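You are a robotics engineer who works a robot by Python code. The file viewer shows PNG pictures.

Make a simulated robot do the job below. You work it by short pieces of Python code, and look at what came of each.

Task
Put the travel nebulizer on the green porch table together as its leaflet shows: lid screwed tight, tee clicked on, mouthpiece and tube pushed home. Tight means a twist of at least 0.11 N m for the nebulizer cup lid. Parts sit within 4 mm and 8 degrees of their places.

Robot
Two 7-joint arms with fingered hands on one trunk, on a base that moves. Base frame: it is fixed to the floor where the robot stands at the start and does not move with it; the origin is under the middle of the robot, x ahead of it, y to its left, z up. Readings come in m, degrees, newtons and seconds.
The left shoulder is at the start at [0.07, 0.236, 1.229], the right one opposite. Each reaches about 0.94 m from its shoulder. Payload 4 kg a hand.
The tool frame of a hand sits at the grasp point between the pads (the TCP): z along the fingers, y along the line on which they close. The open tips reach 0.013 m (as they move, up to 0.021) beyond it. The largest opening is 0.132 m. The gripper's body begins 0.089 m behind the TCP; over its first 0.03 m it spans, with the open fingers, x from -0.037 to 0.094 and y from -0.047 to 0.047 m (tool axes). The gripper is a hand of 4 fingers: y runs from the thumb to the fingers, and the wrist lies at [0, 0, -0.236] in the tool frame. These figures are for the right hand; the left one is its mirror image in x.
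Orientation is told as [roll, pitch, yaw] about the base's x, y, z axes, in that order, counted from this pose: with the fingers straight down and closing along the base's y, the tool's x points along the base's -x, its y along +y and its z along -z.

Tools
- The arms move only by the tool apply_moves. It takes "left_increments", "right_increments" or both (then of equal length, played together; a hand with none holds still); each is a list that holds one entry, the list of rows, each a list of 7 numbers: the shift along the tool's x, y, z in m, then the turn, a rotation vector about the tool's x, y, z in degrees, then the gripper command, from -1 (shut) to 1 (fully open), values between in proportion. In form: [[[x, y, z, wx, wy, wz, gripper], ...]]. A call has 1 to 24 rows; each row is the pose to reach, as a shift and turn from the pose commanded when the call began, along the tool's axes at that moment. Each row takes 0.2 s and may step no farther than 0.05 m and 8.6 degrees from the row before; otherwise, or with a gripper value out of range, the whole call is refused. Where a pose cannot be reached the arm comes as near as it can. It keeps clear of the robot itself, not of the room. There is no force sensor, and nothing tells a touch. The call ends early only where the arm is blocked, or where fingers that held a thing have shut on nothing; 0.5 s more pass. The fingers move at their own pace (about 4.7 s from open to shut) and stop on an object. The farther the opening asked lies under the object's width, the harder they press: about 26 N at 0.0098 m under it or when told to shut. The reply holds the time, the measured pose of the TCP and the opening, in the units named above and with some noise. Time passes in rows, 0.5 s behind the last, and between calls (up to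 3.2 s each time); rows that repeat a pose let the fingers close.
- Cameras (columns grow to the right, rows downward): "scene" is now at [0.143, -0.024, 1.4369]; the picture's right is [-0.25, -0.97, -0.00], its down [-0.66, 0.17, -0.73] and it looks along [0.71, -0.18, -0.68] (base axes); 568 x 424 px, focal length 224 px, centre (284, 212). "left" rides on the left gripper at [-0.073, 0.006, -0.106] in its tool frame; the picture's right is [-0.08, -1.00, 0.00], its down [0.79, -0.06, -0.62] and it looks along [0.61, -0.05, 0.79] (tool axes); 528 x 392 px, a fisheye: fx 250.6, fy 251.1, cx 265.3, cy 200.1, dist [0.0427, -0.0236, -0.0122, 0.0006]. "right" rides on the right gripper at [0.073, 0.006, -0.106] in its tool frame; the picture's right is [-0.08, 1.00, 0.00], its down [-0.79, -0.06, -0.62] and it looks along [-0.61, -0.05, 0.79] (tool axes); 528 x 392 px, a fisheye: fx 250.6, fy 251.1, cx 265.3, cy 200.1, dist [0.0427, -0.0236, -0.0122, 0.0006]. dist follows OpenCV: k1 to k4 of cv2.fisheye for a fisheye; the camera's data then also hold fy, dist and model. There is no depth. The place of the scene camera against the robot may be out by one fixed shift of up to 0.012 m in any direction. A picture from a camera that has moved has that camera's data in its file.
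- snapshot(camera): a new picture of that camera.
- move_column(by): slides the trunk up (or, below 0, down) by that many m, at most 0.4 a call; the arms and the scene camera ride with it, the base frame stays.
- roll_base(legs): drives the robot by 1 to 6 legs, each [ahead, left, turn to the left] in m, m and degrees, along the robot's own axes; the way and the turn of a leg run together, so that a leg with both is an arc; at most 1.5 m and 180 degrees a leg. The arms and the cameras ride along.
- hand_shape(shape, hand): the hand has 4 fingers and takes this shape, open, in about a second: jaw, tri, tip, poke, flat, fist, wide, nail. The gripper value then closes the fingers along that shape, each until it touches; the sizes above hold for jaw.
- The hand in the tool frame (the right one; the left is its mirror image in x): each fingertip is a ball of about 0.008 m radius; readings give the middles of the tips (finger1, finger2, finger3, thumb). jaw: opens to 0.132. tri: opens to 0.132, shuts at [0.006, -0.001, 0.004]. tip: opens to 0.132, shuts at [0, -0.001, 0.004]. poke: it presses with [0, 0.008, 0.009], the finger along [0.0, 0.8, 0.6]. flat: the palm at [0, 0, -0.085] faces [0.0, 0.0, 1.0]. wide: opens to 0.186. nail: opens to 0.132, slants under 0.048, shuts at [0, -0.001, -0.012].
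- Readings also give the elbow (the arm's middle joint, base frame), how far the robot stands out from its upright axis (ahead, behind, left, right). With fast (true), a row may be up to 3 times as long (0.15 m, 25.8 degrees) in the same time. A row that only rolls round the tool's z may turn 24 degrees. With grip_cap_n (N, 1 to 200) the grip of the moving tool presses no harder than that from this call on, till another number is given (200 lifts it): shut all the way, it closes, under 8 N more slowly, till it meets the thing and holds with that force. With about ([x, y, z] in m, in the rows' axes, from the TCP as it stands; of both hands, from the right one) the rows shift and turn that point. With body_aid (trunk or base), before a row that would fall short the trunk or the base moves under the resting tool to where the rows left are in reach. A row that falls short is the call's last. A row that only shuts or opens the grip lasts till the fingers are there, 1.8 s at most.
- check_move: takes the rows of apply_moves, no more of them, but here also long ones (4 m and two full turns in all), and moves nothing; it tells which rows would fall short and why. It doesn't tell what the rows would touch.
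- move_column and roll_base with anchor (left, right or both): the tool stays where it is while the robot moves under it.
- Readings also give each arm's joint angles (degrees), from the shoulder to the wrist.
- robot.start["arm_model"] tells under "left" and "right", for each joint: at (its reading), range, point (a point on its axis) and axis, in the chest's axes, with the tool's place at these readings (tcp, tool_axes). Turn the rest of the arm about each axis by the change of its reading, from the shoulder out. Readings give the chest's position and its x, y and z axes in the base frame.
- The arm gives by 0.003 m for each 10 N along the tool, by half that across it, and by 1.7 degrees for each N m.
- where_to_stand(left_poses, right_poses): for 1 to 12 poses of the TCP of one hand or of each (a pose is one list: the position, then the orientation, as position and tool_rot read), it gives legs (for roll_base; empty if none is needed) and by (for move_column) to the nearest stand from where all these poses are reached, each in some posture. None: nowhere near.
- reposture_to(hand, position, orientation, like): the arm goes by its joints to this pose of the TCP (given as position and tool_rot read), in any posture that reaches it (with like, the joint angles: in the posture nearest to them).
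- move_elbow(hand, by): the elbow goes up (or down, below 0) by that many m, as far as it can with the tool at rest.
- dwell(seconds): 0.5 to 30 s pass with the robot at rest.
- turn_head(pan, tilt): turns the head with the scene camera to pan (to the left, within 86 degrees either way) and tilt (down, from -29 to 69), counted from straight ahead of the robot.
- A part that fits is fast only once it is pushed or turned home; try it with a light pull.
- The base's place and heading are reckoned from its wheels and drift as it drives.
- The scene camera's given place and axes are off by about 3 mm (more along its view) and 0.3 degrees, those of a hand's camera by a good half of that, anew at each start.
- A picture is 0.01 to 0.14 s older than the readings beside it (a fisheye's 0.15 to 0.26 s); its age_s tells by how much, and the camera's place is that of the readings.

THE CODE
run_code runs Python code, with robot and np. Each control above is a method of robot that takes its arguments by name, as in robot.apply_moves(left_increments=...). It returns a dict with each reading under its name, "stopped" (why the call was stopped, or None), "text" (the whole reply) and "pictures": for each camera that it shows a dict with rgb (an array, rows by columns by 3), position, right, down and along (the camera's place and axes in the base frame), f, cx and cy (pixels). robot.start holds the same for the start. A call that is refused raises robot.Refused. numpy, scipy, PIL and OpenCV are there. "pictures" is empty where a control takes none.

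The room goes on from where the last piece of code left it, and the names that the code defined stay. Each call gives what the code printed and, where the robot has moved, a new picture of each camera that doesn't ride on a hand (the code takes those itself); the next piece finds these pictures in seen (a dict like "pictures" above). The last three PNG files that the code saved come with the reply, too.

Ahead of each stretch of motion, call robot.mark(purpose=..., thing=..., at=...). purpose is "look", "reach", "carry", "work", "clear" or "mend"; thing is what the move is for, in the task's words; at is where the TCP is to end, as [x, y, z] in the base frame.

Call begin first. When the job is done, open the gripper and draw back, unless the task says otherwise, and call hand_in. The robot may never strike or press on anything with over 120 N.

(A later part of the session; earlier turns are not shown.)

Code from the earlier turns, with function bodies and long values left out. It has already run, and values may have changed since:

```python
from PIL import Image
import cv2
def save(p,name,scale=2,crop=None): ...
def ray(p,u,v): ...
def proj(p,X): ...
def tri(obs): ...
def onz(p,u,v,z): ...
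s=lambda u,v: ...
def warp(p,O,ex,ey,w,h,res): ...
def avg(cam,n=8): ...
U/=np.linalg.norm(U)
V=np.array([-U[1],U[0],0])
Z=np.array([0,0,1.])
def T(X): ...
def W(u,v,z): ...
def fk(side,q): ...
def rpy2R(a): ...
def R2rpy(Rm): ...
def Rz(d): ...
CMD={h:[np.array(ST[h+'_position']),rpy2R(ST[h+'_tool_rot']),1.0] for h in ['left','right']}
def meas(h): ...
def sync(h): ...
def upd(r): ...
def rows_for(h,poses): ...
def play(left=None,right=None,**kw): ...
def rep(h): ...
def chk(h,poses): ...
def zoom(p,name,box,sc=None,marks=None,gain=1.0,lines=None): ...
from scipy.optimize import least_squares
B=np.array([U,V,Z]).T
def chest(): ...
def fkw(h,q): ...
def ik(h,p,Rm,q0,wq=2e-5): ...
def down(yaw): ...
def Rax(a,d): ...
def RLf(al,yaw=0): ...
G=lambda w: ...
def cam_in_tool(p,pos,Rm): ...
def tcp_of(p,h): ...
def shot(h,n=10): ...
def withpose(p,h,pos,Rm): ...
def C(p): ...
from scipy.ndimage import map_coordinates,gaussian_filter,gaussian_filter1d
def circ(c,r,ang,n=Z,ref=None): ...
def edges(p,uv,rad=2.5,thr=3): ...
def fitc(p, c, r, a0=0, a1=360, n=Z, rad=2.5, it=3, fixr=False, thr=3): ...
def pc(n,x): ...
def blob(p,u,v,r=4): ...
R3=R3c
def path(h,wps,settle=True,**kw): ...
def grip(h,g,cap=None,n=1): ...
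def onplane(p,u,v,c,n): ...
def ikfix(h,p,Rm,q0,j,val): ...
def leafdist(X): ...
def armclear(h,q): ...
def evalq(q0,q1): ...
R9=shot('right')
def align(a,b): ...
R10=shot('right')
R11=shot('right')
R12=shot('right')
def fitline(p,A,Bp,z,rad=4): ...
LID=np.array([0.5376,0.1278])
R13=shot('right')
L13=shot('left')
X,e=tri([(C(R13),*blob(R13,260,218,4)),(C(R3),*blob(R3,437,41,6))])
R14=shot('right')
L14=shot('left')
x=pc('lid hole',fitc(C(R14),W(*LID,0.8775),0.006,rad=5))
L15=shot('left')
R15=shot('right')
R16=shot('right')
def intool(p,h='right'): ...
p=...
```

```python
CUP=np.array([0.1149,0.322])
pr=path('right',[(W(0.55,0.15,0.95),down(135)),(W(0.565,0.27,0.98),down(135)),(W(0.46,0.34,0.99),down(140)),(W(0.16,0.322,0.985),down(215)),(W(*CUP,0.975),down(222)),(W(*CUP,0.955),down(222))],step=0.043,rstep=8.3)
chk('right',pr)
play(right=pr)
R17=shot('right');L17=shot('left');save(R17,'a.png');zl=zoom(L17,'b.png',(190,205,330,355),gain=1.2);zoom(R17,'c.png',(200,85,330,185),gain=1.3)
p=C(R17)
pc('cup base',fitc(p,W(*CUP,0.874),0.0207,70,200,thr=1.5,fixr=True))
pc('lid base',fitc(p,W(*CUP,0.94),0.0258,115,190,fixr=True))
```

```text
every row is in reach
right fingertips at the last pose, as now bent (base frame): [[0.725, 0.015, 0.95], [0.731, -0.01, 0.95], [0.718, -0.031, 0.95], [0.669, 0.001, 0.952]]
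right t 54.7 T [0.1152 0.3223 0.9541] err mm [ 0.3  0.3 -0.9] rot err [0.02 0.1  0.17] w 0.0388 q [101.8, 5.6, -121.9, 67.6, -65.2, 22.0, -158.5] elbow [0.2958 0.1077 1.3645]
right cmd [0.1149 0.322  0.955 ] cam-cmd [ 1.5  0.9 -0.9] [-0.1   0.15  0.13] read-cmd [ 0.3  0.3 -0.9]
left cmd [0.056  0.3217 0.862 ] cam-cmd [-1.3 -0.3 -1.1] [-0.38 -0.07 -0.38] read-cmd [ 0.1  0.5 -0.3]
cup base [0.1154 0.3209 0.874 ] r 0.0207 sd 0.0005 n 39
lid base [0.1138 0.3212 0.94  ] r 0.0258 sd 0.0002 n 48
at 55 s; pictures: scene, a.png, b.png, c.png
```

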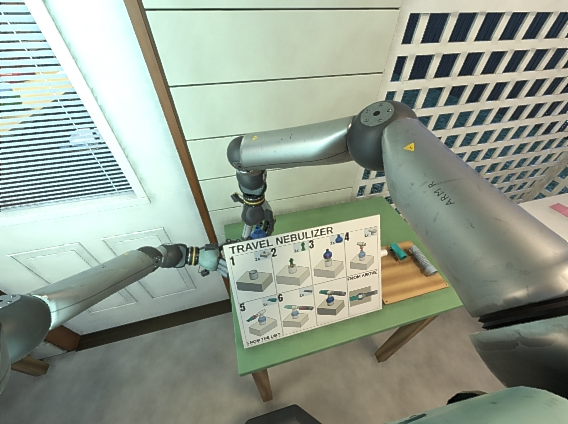

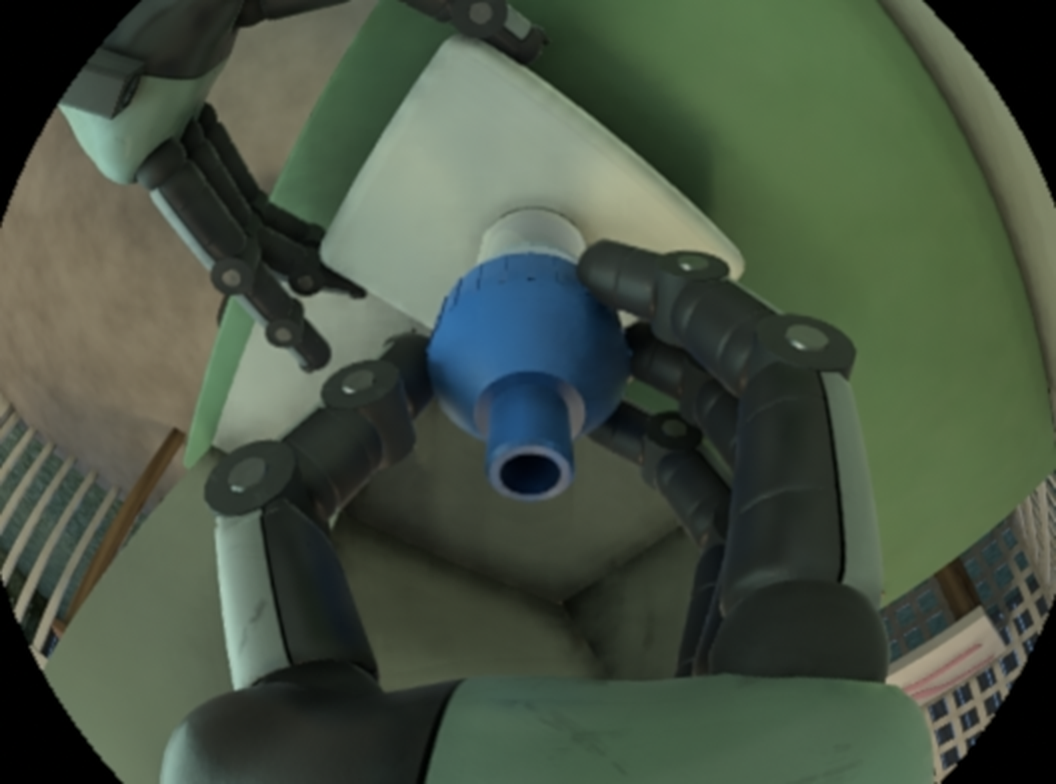

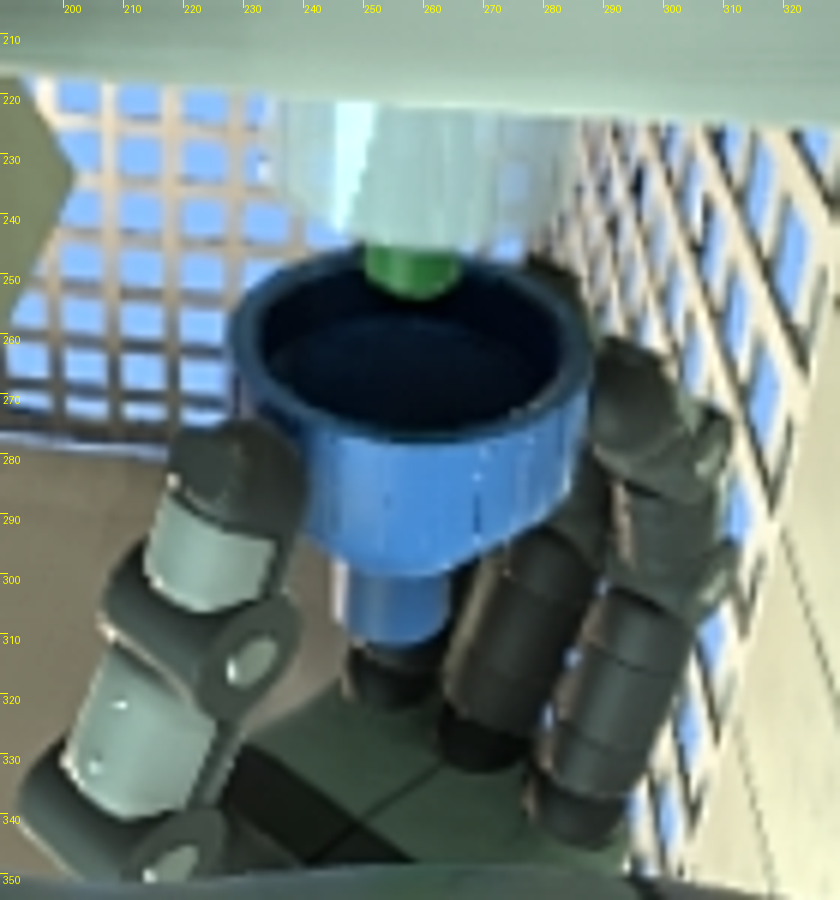

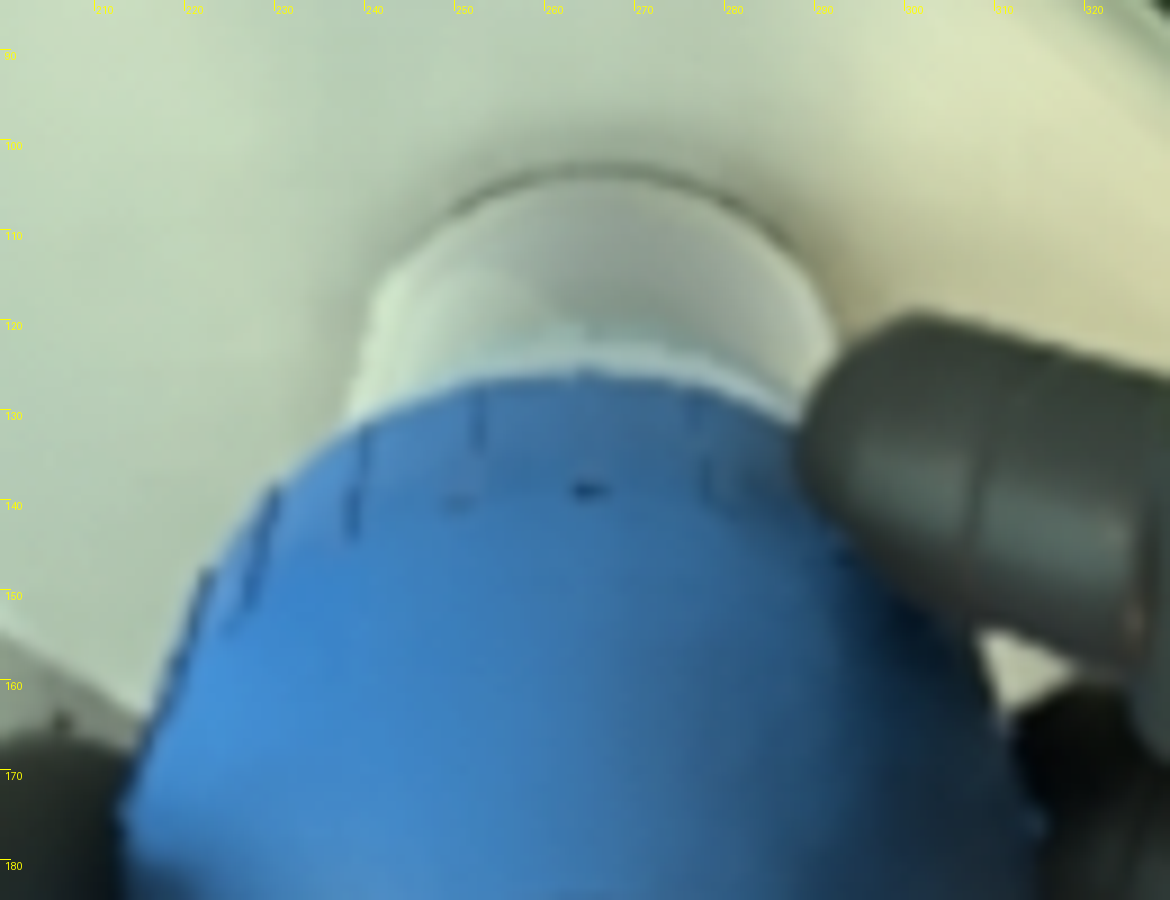

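```python
def fit3(p,c,r,n=Z,a0=0,a1=360,rad=2.5,thr=3):
    c=np.array(c,float);n0=np.array(n,float);a=U if abs(n0[2])>.7 else Z;b=np.cross(n0,a);x=np.zeros(5)
    for k in range(3):
        nn=n0+x[3]*a+x[4]*b
        e=edges(p,proj(p,circ(c+x[:3],r,np.linspace(a0,a1,72),nn)),rad if k==0 else 1.5,thr);rs=[ray(p,*q) for q in e];o=rs[0][0];D=np.array([d for _,d in rs])
        def f(x):
            nn=n0+x[3]*a+x[4]*b;pts=proj(p,circ(c+x[:3],r,np.linspace(0,360,721),nn));tn=np.gradient(pts,axis=0);nr=np.c_[tn[:,1],-tn[:,0]];nr/=np.linalg.norm(nr,axis=1)[:,None]
            i=np.linalg.norm(e[:,None]-pts[None],axis=2).argmin(1);return ((e-pts[i])*nr[i]).sum(1)
        s_=least_squares(f,x,loss='soft_l1',f_scale=.3,x_scale=[1e-3]*3+[.02]*2,diff_step=None);x=s_.x
    nn=n0+x[3]*a+x[4]*b
    return c+x[:3],nn/np.linalg.norm(nn),s_.fun.std(),len(e)
p=C(L17)
c0=onplane(*((p,)+zl(410,342)[1:]),W(0.116,0,0),U);print(T(c0))
for r_ in [0.0252]:
    c,n,sd,k=fit3(p,c0,r_);print(T(c),B.T@n,sd,k)
for q in [(412,272),(392,612),(425,165)]: print(T(onplane(p,*zl(*q)[1:],W(0.116,0,0),U)))
def sides(p,c,r,axis,h0,h1,rad=3,thr=3):
    # silhouette edges of a cylinder: returns lateral offset, radius, lateral slope
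    axis=np.array(axis,float);w=np.array(c)-p['position'];w=w-(w@axis)*axis;dist=np.linalg.norm(w);w/=dist;l=np.cross(axis,w);o=[]
    k=1/np.sqrt(1-(r/dist)**2)
    for sg in (-1,1):
        e=edges(p,proj(p,np.array([c+sg*r*k*l+h*axis for h in np.linspace(h0,h1,15)])),rad,thr)
        X=np.array([onplane(p,*q,c,w)-c for q in e]);hm=(h0+h1)/2
        s_=least_squares(lambda x:X@l-x[0]-x[1]*(X@axis-hm),[sg*r,0],loss='soft_l1',f_scale=1e-4);o.append((*s_.x,s_.fun.std(),len(e)))
    o=np.array(o);cc=c+o[:,0].mean()*l+hm*axis
    print('  sides: centre',T(cc),'lat dir',(B.T@l).round(2),'off mm %.2f r %.4f slopes'%(o[:,0].mean()*1e3,(o[1,0]-o[0,0])/2/k),np.degrees(o[:,1]).round(1),'sd',o[:,2],o[:,3])
    return cc,l,o[:,1].mean()
sides(p,W(0.116,0.322,0.925),0.006,Z,0,0.004)
sides(p,W(0.116,0.321,0.985),0.009,Z,0,0.008)
p=C(R17)
sides(p,W(*CUP,0.874),0.0202,Z,0.004,0.02)
pc('cup base',fitc(p,W(*CUP,0.874),0.0203,100,165,thr=3,fixr=True,rad=1.5))
```

```text
[0.116  0.3227 0.9451]
[0.1072 0.3226 0.9385] [0.0013 0.0078 1.    ] 0.36087910792091915 65
[0.116  0.3223 0.9335]
[0.116  0.3228 0.997 ]
[0.116  0.323  0.9168]
  sides: centre [0.1161 0.3201 0.927 ] lat dir [-0.03  1.    0.  ] off mm -1.93 r 0.0065 slopes [-0.1  6.4] sd [0. 0.] [2. 6.]
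  sides: centre [0.116  0.3225 0.989 ] lat dir [-0.03  1.    0.  ] off mm 1.45 r 0.0094 slopes [ 3.1 -2.5] sd [0.     0.0002] [15. 14.]
  sides: centre [0.1152 0.3223 0.886 ] lat dir [0.79 0.62 0.  ] off mm 0.44 r 0.0198 slopes [-12.5  -4.5] sd [0.0011 0.0001] [11.  7.]
cup base [0.1153 0.3216 0.874 ] r 0.0203 sd 0.0001 n 36
at 55 s; pictures: none, as the robot has not moved
```

```python
play(right=path('right',[(W(0.1164,0.3221,0.930),down(222))],step=0.009))
R18=shot('right');L18=shot('left');zl=zoom(L18,'b.png',(190,205,330,325),gain=1.2);zoom(R18,'c.png',(200,85,330,185),gain=1.3)
p=C(R18)
pc('cup base',fitc(p,W(*CUP,0.874),0.0203,100,165,thr=3,fixr=True,rad=1.5))
pc('lid base',fitc(p,W(*CUP,0.915),0.0258,115,190,fixr=True))
p=C(L18)
c,n,sd,k=fit3(p,W(0.1087,0.3226,0.9135),0.0252,a0=70,a1=290);print(T(c),B.T@n,sd,k)
```

```text
right t 56.0 T [0.1167 0.3219 0.9309] err mm [ 0.3 -0.2  0.9] rot err [0.02 0.1  0.17] w 0.0386 q [99.3, 5.2, -122.9, 66.3, -63.4, 20.8, -158.8] elbow [0.2955 0.1126 1.3472]
right cmd [0.1164 0.3221 0.93  ] cam-cmd [ 1.   1.5 -0.2] [-0.06  0.09  0.21] read-cmd [ 0.3 -0.2  0.9]
left cmd [0.056  0.3217 0.862 ] cam-cmd [-1.3 -0.3 -1.1] [-0.38 -0.07 -0.38] read-cmd [ 0.1  0.5 -0.3]
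cup base [0.1141 0.3222 0.874 ] r 0.0203 sd 0.0004 n 43
lid base [0.1153 0.3213 0.915 ] r 0.0258 sd 0.0002 n 48
[0.107  0.3227 0.9139] [-0.1024 -0.0229  0.9945] 0.6510300908332914 64
at 56 s; pictures: scene, b.png, c.png
```

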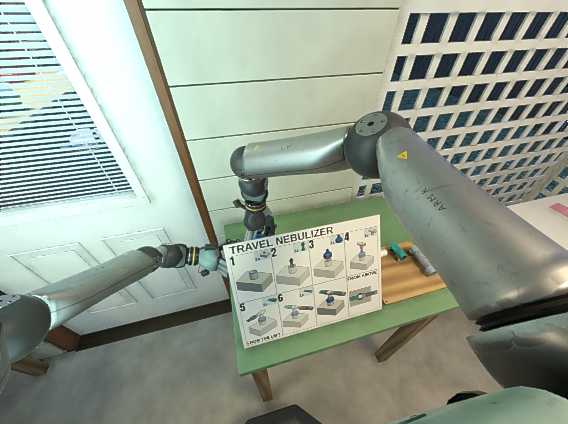

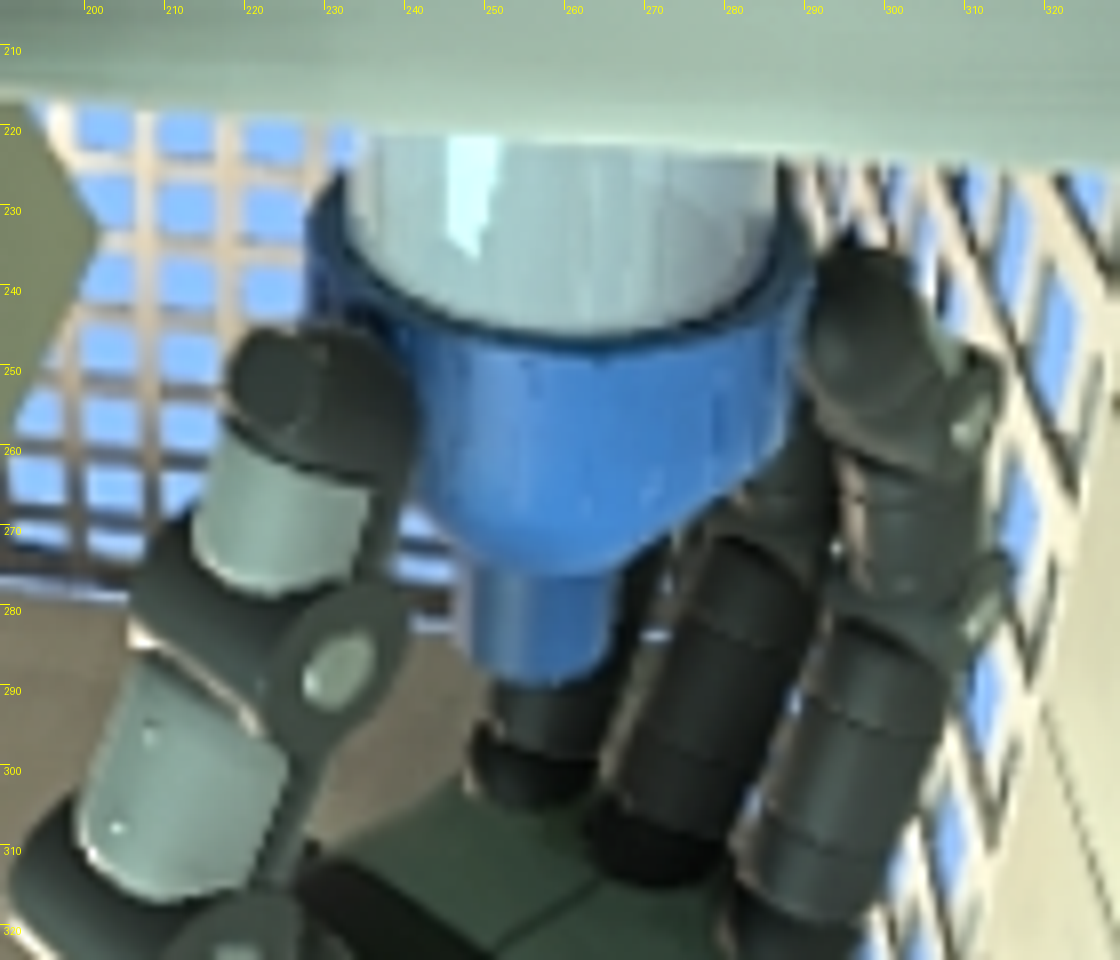

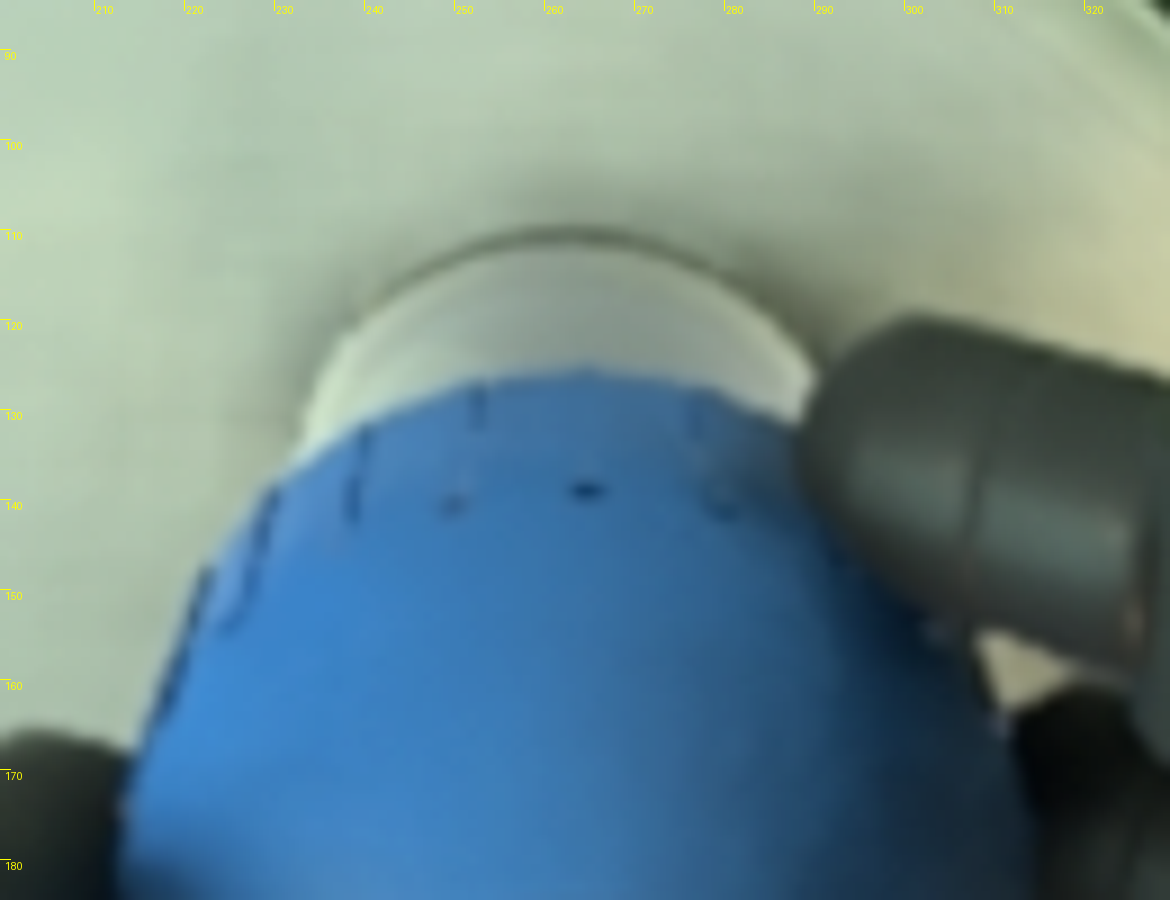

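```python
def cupfit(p,z=0.874,r=0.0207,half=38):
    d=T(p['position'])[:2]-CUP;a=np.degrees(np.arctan2(d[1],d[0]));img=p['rgb'].astype(float).mean(2);X=[]
    for t in np.linspace(a-half,a+half,30):
        rr=np.linspace(0.016,0.026,101);pts=W(*CUP,z)+rr[:,None]*(np.cos(np.radians(t))*U+np.sin(np.radians(t))*V);uv=proj(p,pts)
        g=gaussian_filter1d(map_coordinates(img,[uv[:,1],uv[:,0]],order=1),7,order=2);X.append(T(pts[15+g[15:-15].argmax()])[:2])
    X=np.array(X);s_=least_squares(lambda x:np.linalg.norm(X-x,axis=1)-r,CUP,loss='soft_l1',f_scale=1e-4);return s_.x,round(s_.fun.std(),5)
for pp in [R9,R10,R11,R12,R17,R18]: print(cupfit(C(pp)))
p=C(L18)
print([T(onplane(p,*zl(*q)[1:],W(0.116,0,0),U)) for q in [(347,180),(778,205),(305,235),(812,262)]])
```

```text
(array([0.1151, 0.3223]), np.float64(0.00016))
(array([0.1149, 0.3233]), np.float64(0.00017))
(array([0.1145, 0.3228]), np.float64(0.00014))
(array([0.1147, 0.3221]), np.float64(0.00019))
(array([0.1161, 0.3205]), np.float64(0.00013))
(array([0.1144, 0.3209]), np.float64(0.00017))
[array([0.116 , 0.3006, 0.9138]), array([0.116 , 0.3444, 0.9139]), array([0.116 , 0.2964, 0.9203]), array([0.116 , 0.3486, 0.9202])]
at 56 s; pictures: none, as the robot has not moved
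```

```python
def lidz(pp):
    # height of the lid's front lower edge and neck top in the left view
    p=C(pp);out=[]
    img=p['rgb'].astype(float)
    for r_,z0,z1 in [(0.0255,0.895,0.935)]:
        zs=np.arange(z0,z1,0.0001);vals=[]
        for t in range(160,205,5):
            uv=proj(p,np.array([W(0.116+r_*np.cos(np.radians(t)),0.3225+r_*np.sin(np.radians(t)),z) for z in zs]))
            g=gaussian_filter1d(map_coordinates(img[...,2]-img[...,0],[uv[:,1],uv[:,0]],order=1),5,order=1);vals.append(zs[g.argmax()])
        out.append(np.array(vals))
    return out
print(lidz(L18))
play(right=path('right',[(W(0.1155,0.322,0.9235),down(222))],step=0.003))
R19=shot('right');L19=shot('left');zl=zoom(L19,'b.png',(190,205,330,325),gain=1.2);zoom(R19,'c.png',(200,85,330,185),gain=1.3)
print(lidz(L19),cupfit(C(R19)),R19['tips'])
```

```text
[array([0.9179, 0.9177, 0.918 , 0.9181, 0.918 , 0.9177, 0.9178, 0.9178,
       0.9179])]
right t 57.0 T [0.1162 0.323  0.9264] err mm [0.7 1.  2.9] rot err [ 0.1  -0.02  0.17] w 0.0392 q [98.9, 4.9, -123.1, 65.9, -63.1, 20.6, -158.7] elbow [0.2929 0.1139 1.3463]
right cmd [0.1155 0.322  0.9235] cam-cmd [1.  1.2 1.3] [0.09 0.07 0.1 ] read-cmd [0.7 1.  2.9]
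left cmd [0.056  0.3217 0.862 ] cam-cmd [-1.3 -0.5 -1.1] [-0.38 -0.07 -0.34] read-cmd [ 0.1  0.3 -0.2]
[array([0.9149, 0.9149, 0.915 , 0.915 , 0.915 , 0.9148, 0.915 , 0.915 ,
       0.9149])] (array([0.1142, 0.3217]), np.float64(0.00021)) [[ 0.0228  0.0215  0.0044]
 [ 0.0002  0.0302  0.0054]
 [-0.0225  0.0214  0.0055]
 [ 0.0003 -0.0317  0.0032]]
at 57 s; pictures: scene, b.png, c.png
```

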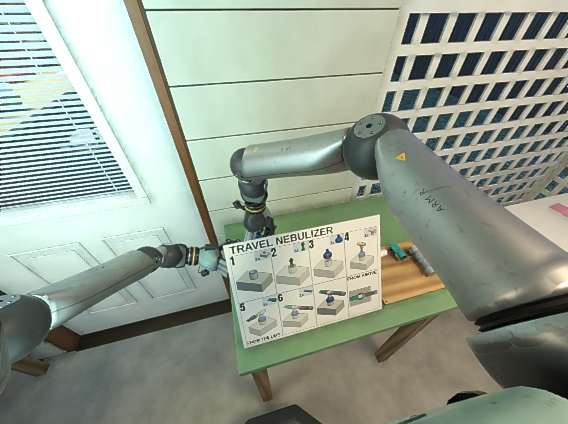

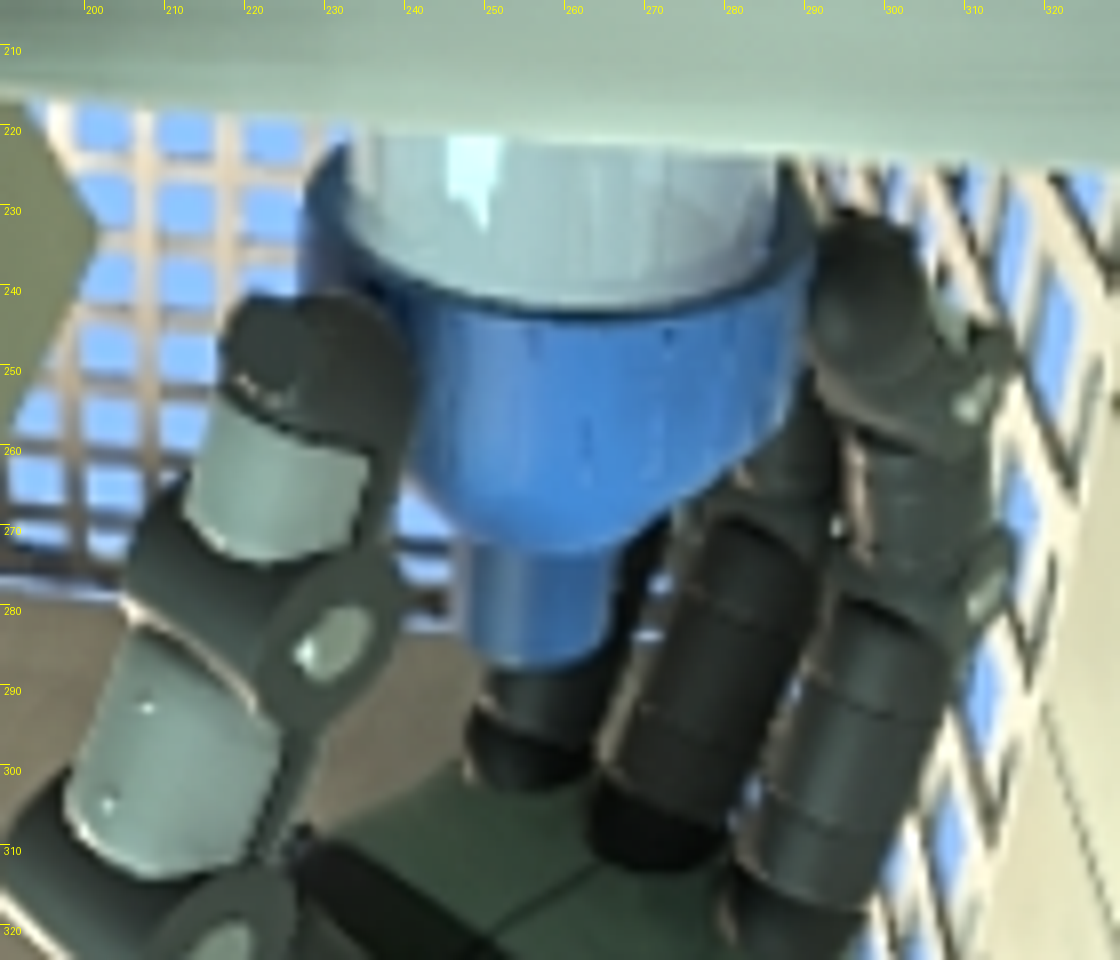

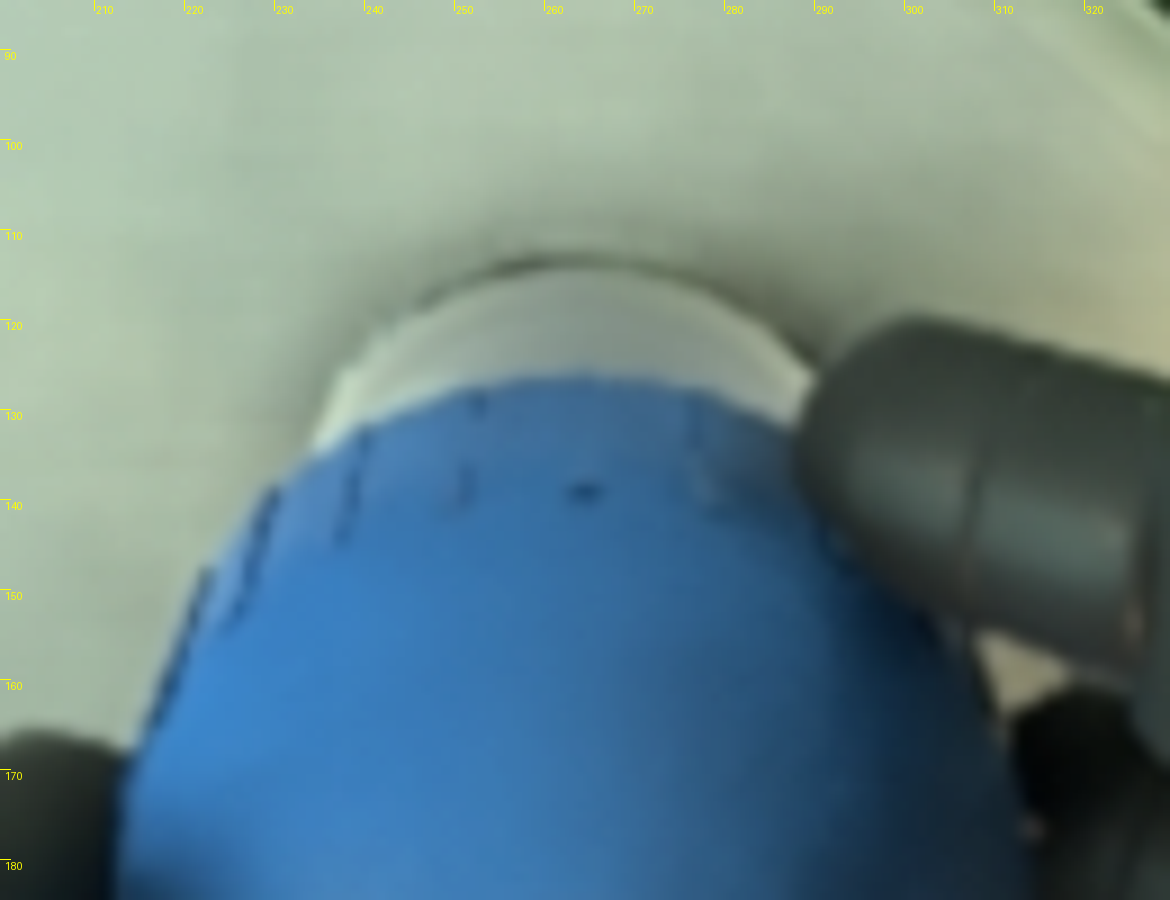

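```python
robot.mark(purpose='work',thing='nebulizer cup lid',at=W(0.115,0.322,0.921).tolist())
def ribs(pp):
    p=intool(pp);t=np.radians(np.arange(-75,30,0.15));zz=np.arange(0.017,-0.004,-0.0001)
    X=np.stack(np.broadcast_arrays(0.0256*np.cos(t)[None],-0.0014+0.0256*np.sin(t)[None],zz[:,None]),-1);uv=proj(p,X).astype(np.float32)
    a=cv2.remap(p['rgb'],uv[...,0],uv[...,1],cv2.INTER_CUBIC).astype(float)[...,2];a=a/gaussian_filter(a,15)
    return np.clip(128+(a-1)*900,0,255).astype(np.uint8)
play(right=path('right',[(W(0.115,0.3218,0.9227),down(102))],rstep=8.3))
R20=shot('right',20);L20=shot('left');zl=zoom(L20,'b.png',(190,205,330,325),gain=1.2);save(R20,'a.png')
print(lidz(L20),cupfit(C(R20)),R20['tips'])
Image.fromarray(np.vstack([ribs(R18),ribs(R19),ribs(R20)])).save('c.png')
```

```text
right t 60.7 T [0.1146 0.3199 0.9253] err mm [-0.4 -1.9  2.6] rot err [-0.14 -0.01  0.07] w 0.0394 q [92.8, 6.7, -111.1, 61.6, -72.7, 12.0, -45.8] elbow [0.3012 0.1163 1.3156]
right cmd [0.115  0.3218 0.9227] cam-cmd [1.5 1.1 1.4] [-0.07  0.04  0.04] read-cmd [-0.4 -1.9  2.6]
left cmd [0.056  0.3217 0.862 ] cam-cmd [-1.4 -0.6 -1. ] [-0.39 -0.09 -0.35] read-cmd [ 0.   0.2 -0.2]
[array([0.9141, 0.9141, 0.914 , 0.914 , 0.9139, 0.9137, 0.9138, 0.9138,
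       0.9138])] (array([0.1153, 0.3231]), np.float64(0.00013)) [[ 0.0228  0.0215  0.0044]
 [ 0.0002  0.0302  0.0054]
 [-0.0225  0.0214  0.0055]
 [ 0.0003 -0.0317  0.0032]]
at 61 s; pictures: scene, b.png, a.png, c.png
```

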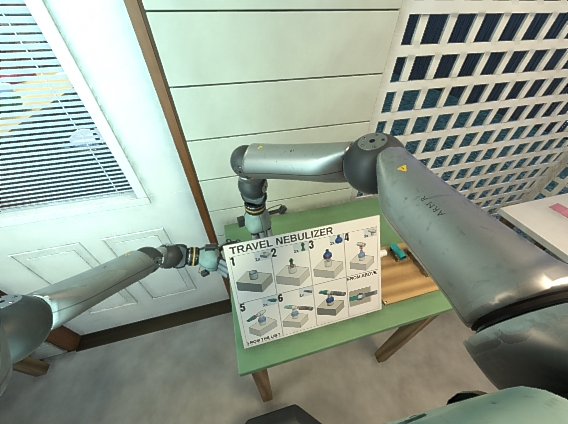

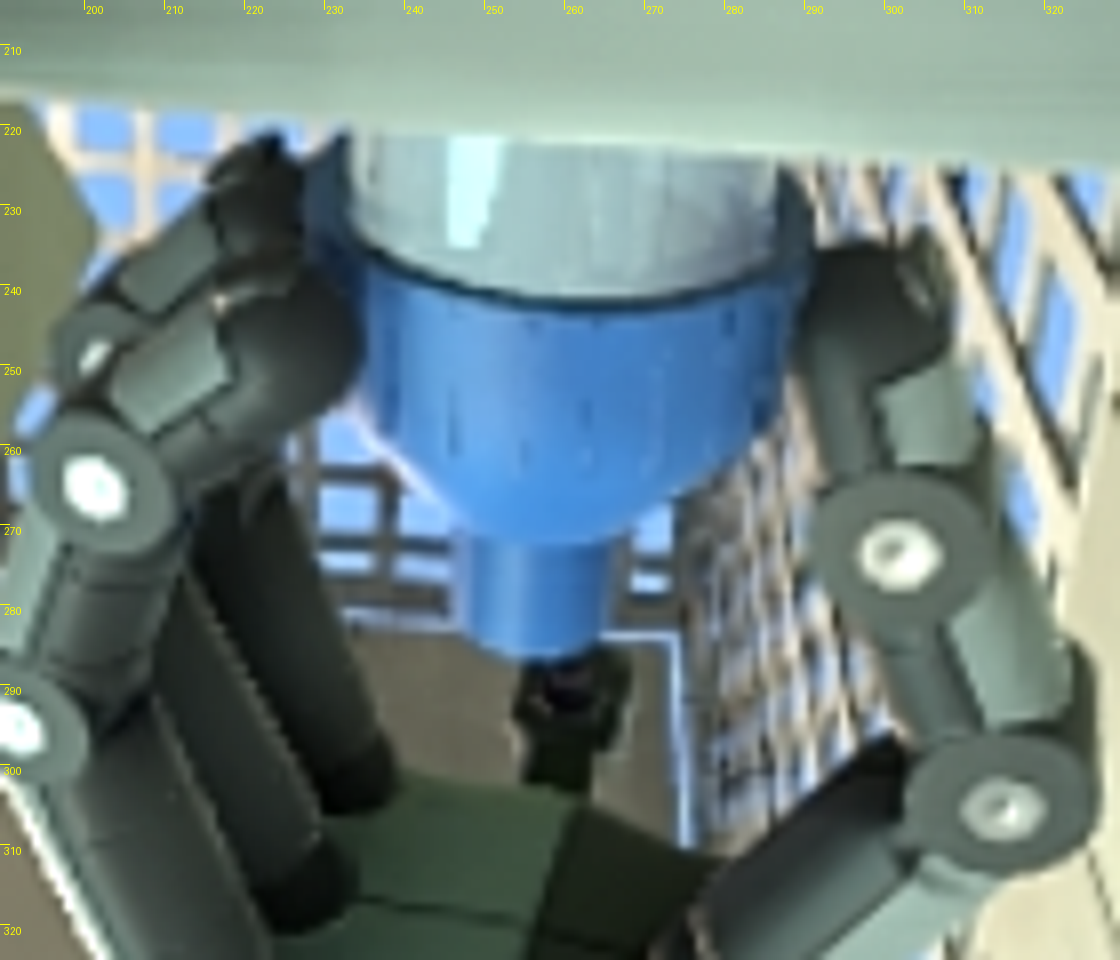

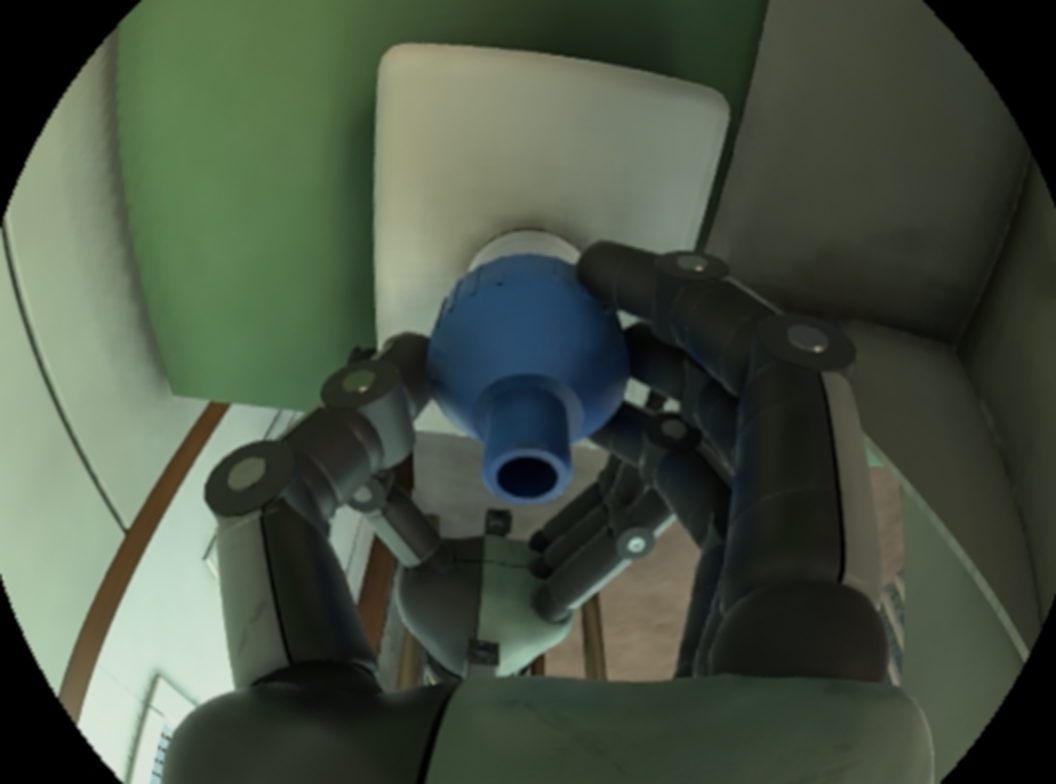

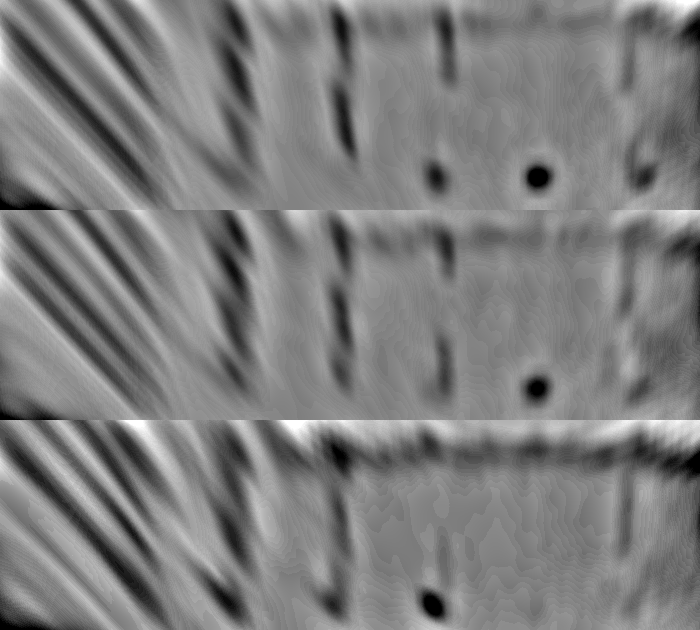

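```python
play(right=path('right',[(W(0.115,0.322,0.9218),down(-50))],rstep=8.3))
R21=shot('right',20);L21=shot('left');zl=zoom(L21,'b.png',(190,205,330,325),gain=1.2);save(R21,'a.png')
print(lidz(L21),cupfit(C(R21)),R21['tips'])
Image.fromarray(np.vstack([ribs(R19),ribs(R20),ribs(R21)])).save('c.png')
```

```text
right t 65.1 T [0.1138 0.323  0.9243] err mm [-1.2  1.   2.5] rot err [ 0.    0.   -0.03] w 0.0393 q [92.6, 6.6, -110.7, 61.3, -73.0, 11.8, 106.1] elbow [0.3004 0.1139 1.312 ]
right cmd [0.115  0.322  0.9218] cam-cmd [-0.2  1.   1.6] [-0.03 -0.07 -0.06] read-cmd [-1.2  1.   2.5]
left cmd [0.056  0.3217 0.862 ] cam-cmd [-0.8 -1.   0.9] [-0.52  0.05 -0.15] read-cmd [ 0.4 -1.7 -0.5]
[array([0.8984, 0.8979, 0.8977, 0.8977, 0.8977, 0.9123, 0.9341, 0.9323,
       0.9127])] (array([0.1155, 0.3202]), np.float64(0.00043)) [[ 0.0228  0.0215  0.0044]
 [ 0.0002  0.0302  0.0054]
 [-0.0225  0.0214  0.0055]
 [ 0.0003 -0.0317  0.0032]]
at 65 s; pictures: scene, b.png, a.png, c.png
```

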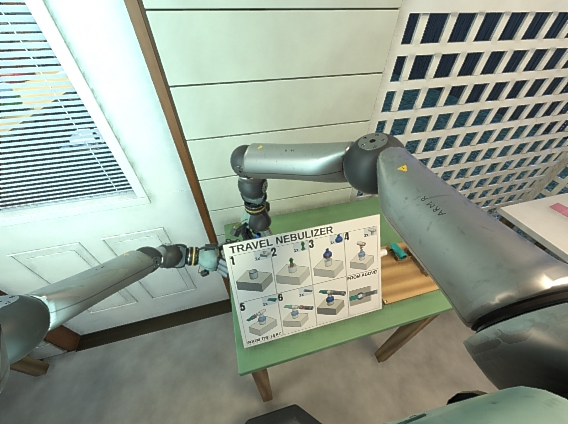

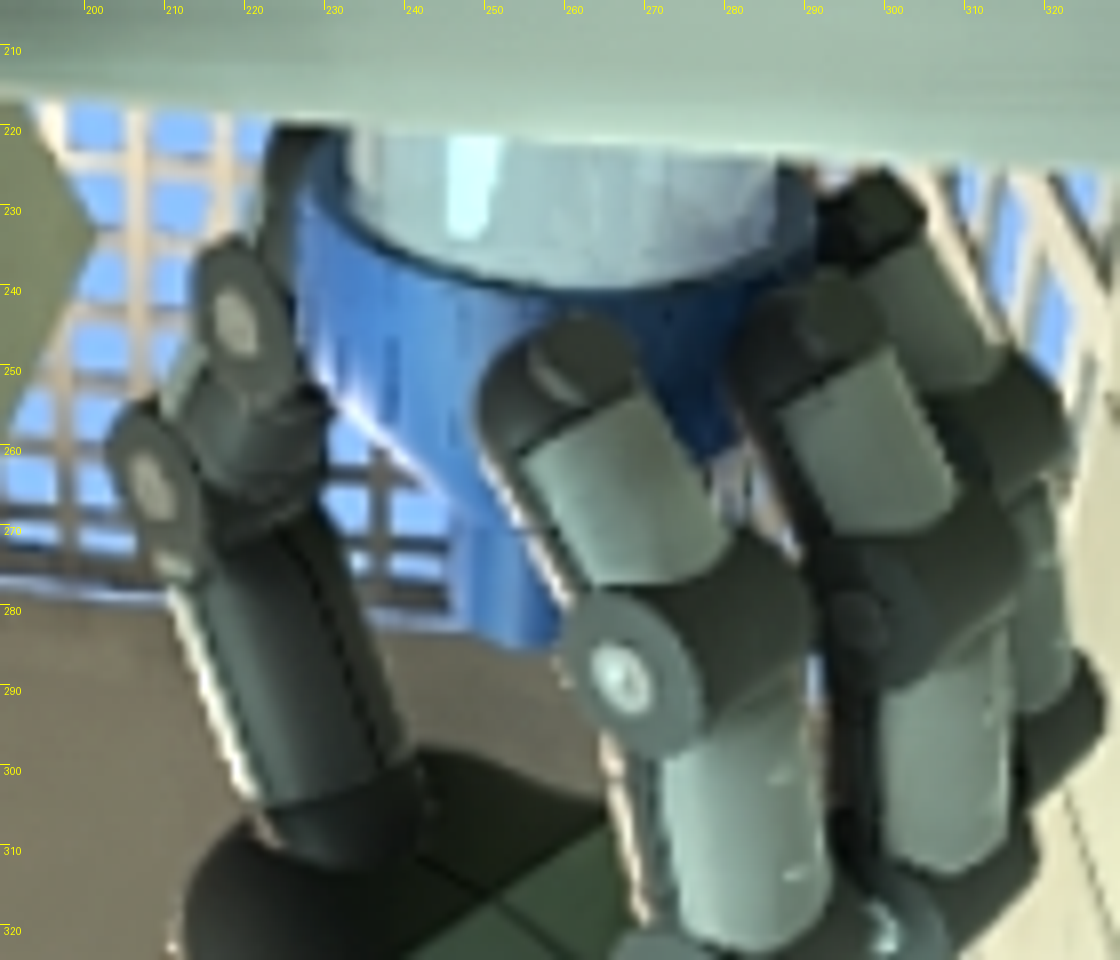

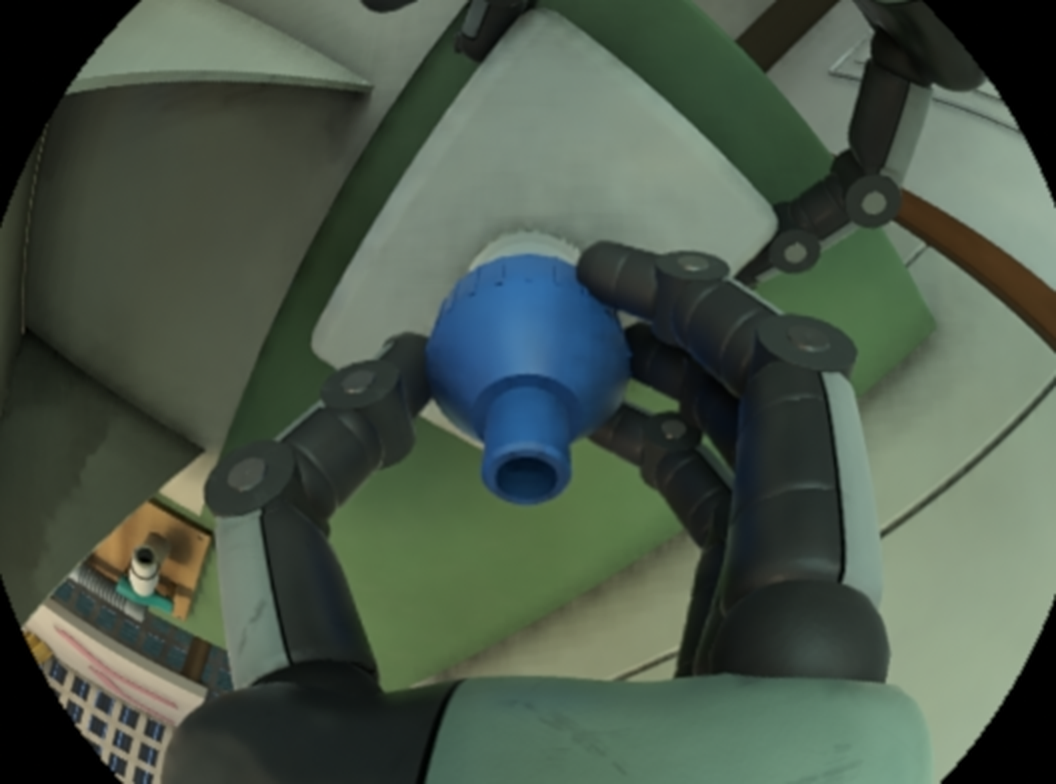

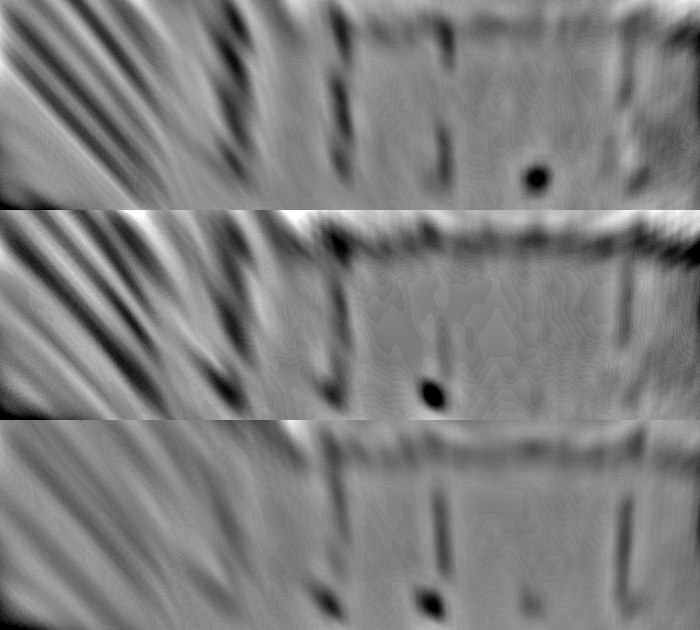

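```python
def lidz(pp):
    p=C(pp);img=p['rgb'].astype(float);r_=0.0212
    zs=np.arange(0.9,0.922,0.00005);vals=[]
    for t in range(150,215,5):
        uv=proj(p,np.array([W(0.116+r_*np.cos(np.radians(t)),0.3225+r_*np.sin(np.radians(t)),z) for z in zs]))
        g=gaussian_filter1d(map_coordinates(img[...,1],[uv[:,1],uv[:,0]],order=1),10,order=1);vals.append(zs[g.argmin()])
    return round(float(np.median(vals)),5)
play(right=path('right',[(W(0.115,0.322,0.9214),down(-107))],rstep=8.3))
R22=shot('right',20);L22=shot('left');zl=zoom(L22,'b.png',(190,205,330,325),gain=1.2);save(R22,'a.png')
print([lidz(x) for x in (L18,L19,L20,L21,L22)],R22['tips'])
Image.fromarray(np.vstack([ribs(R20),ribs(R21),ribs(R22)])).save('c.png')
```

```text
right t 66.9 T [0.1148 0.3208 0.9237] err mm [-0.2 -1.2  2.3] rot err [-0.04  0.09  0.07] w 0.0397 q [89.7, 7.1, -105.2, 59.4, -76.4, 7.3, 160.2] elbow [0.3027 0.1145 1.3004]
right cmd [0.115  0.322  0.9214] cam-cmd [1.  1.  1.1] [-0.11  0.   -0.04] read-cmd [-0.2 -1.2  2.3]
left cmd [0.056  0.3217 0.862 ] cam-cmd [-0.8 -1.   0.8] [-0.5   0.04 -0.15] read-cmd [ 0.4 -1.7 -0.5]
[0.91835, 0.91575, 0.91465, 0.9136, 0.91285] [[ 0.0228  0.0215  0.0044]
 [ 0.0002  0.0302  0.0054]
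 [-0.0231  0.0209  0.0033]
 [ 0.0003 -0.0317  0.0032]]
at 67 s; pictures: scene, b.png, a.png, c.png
```

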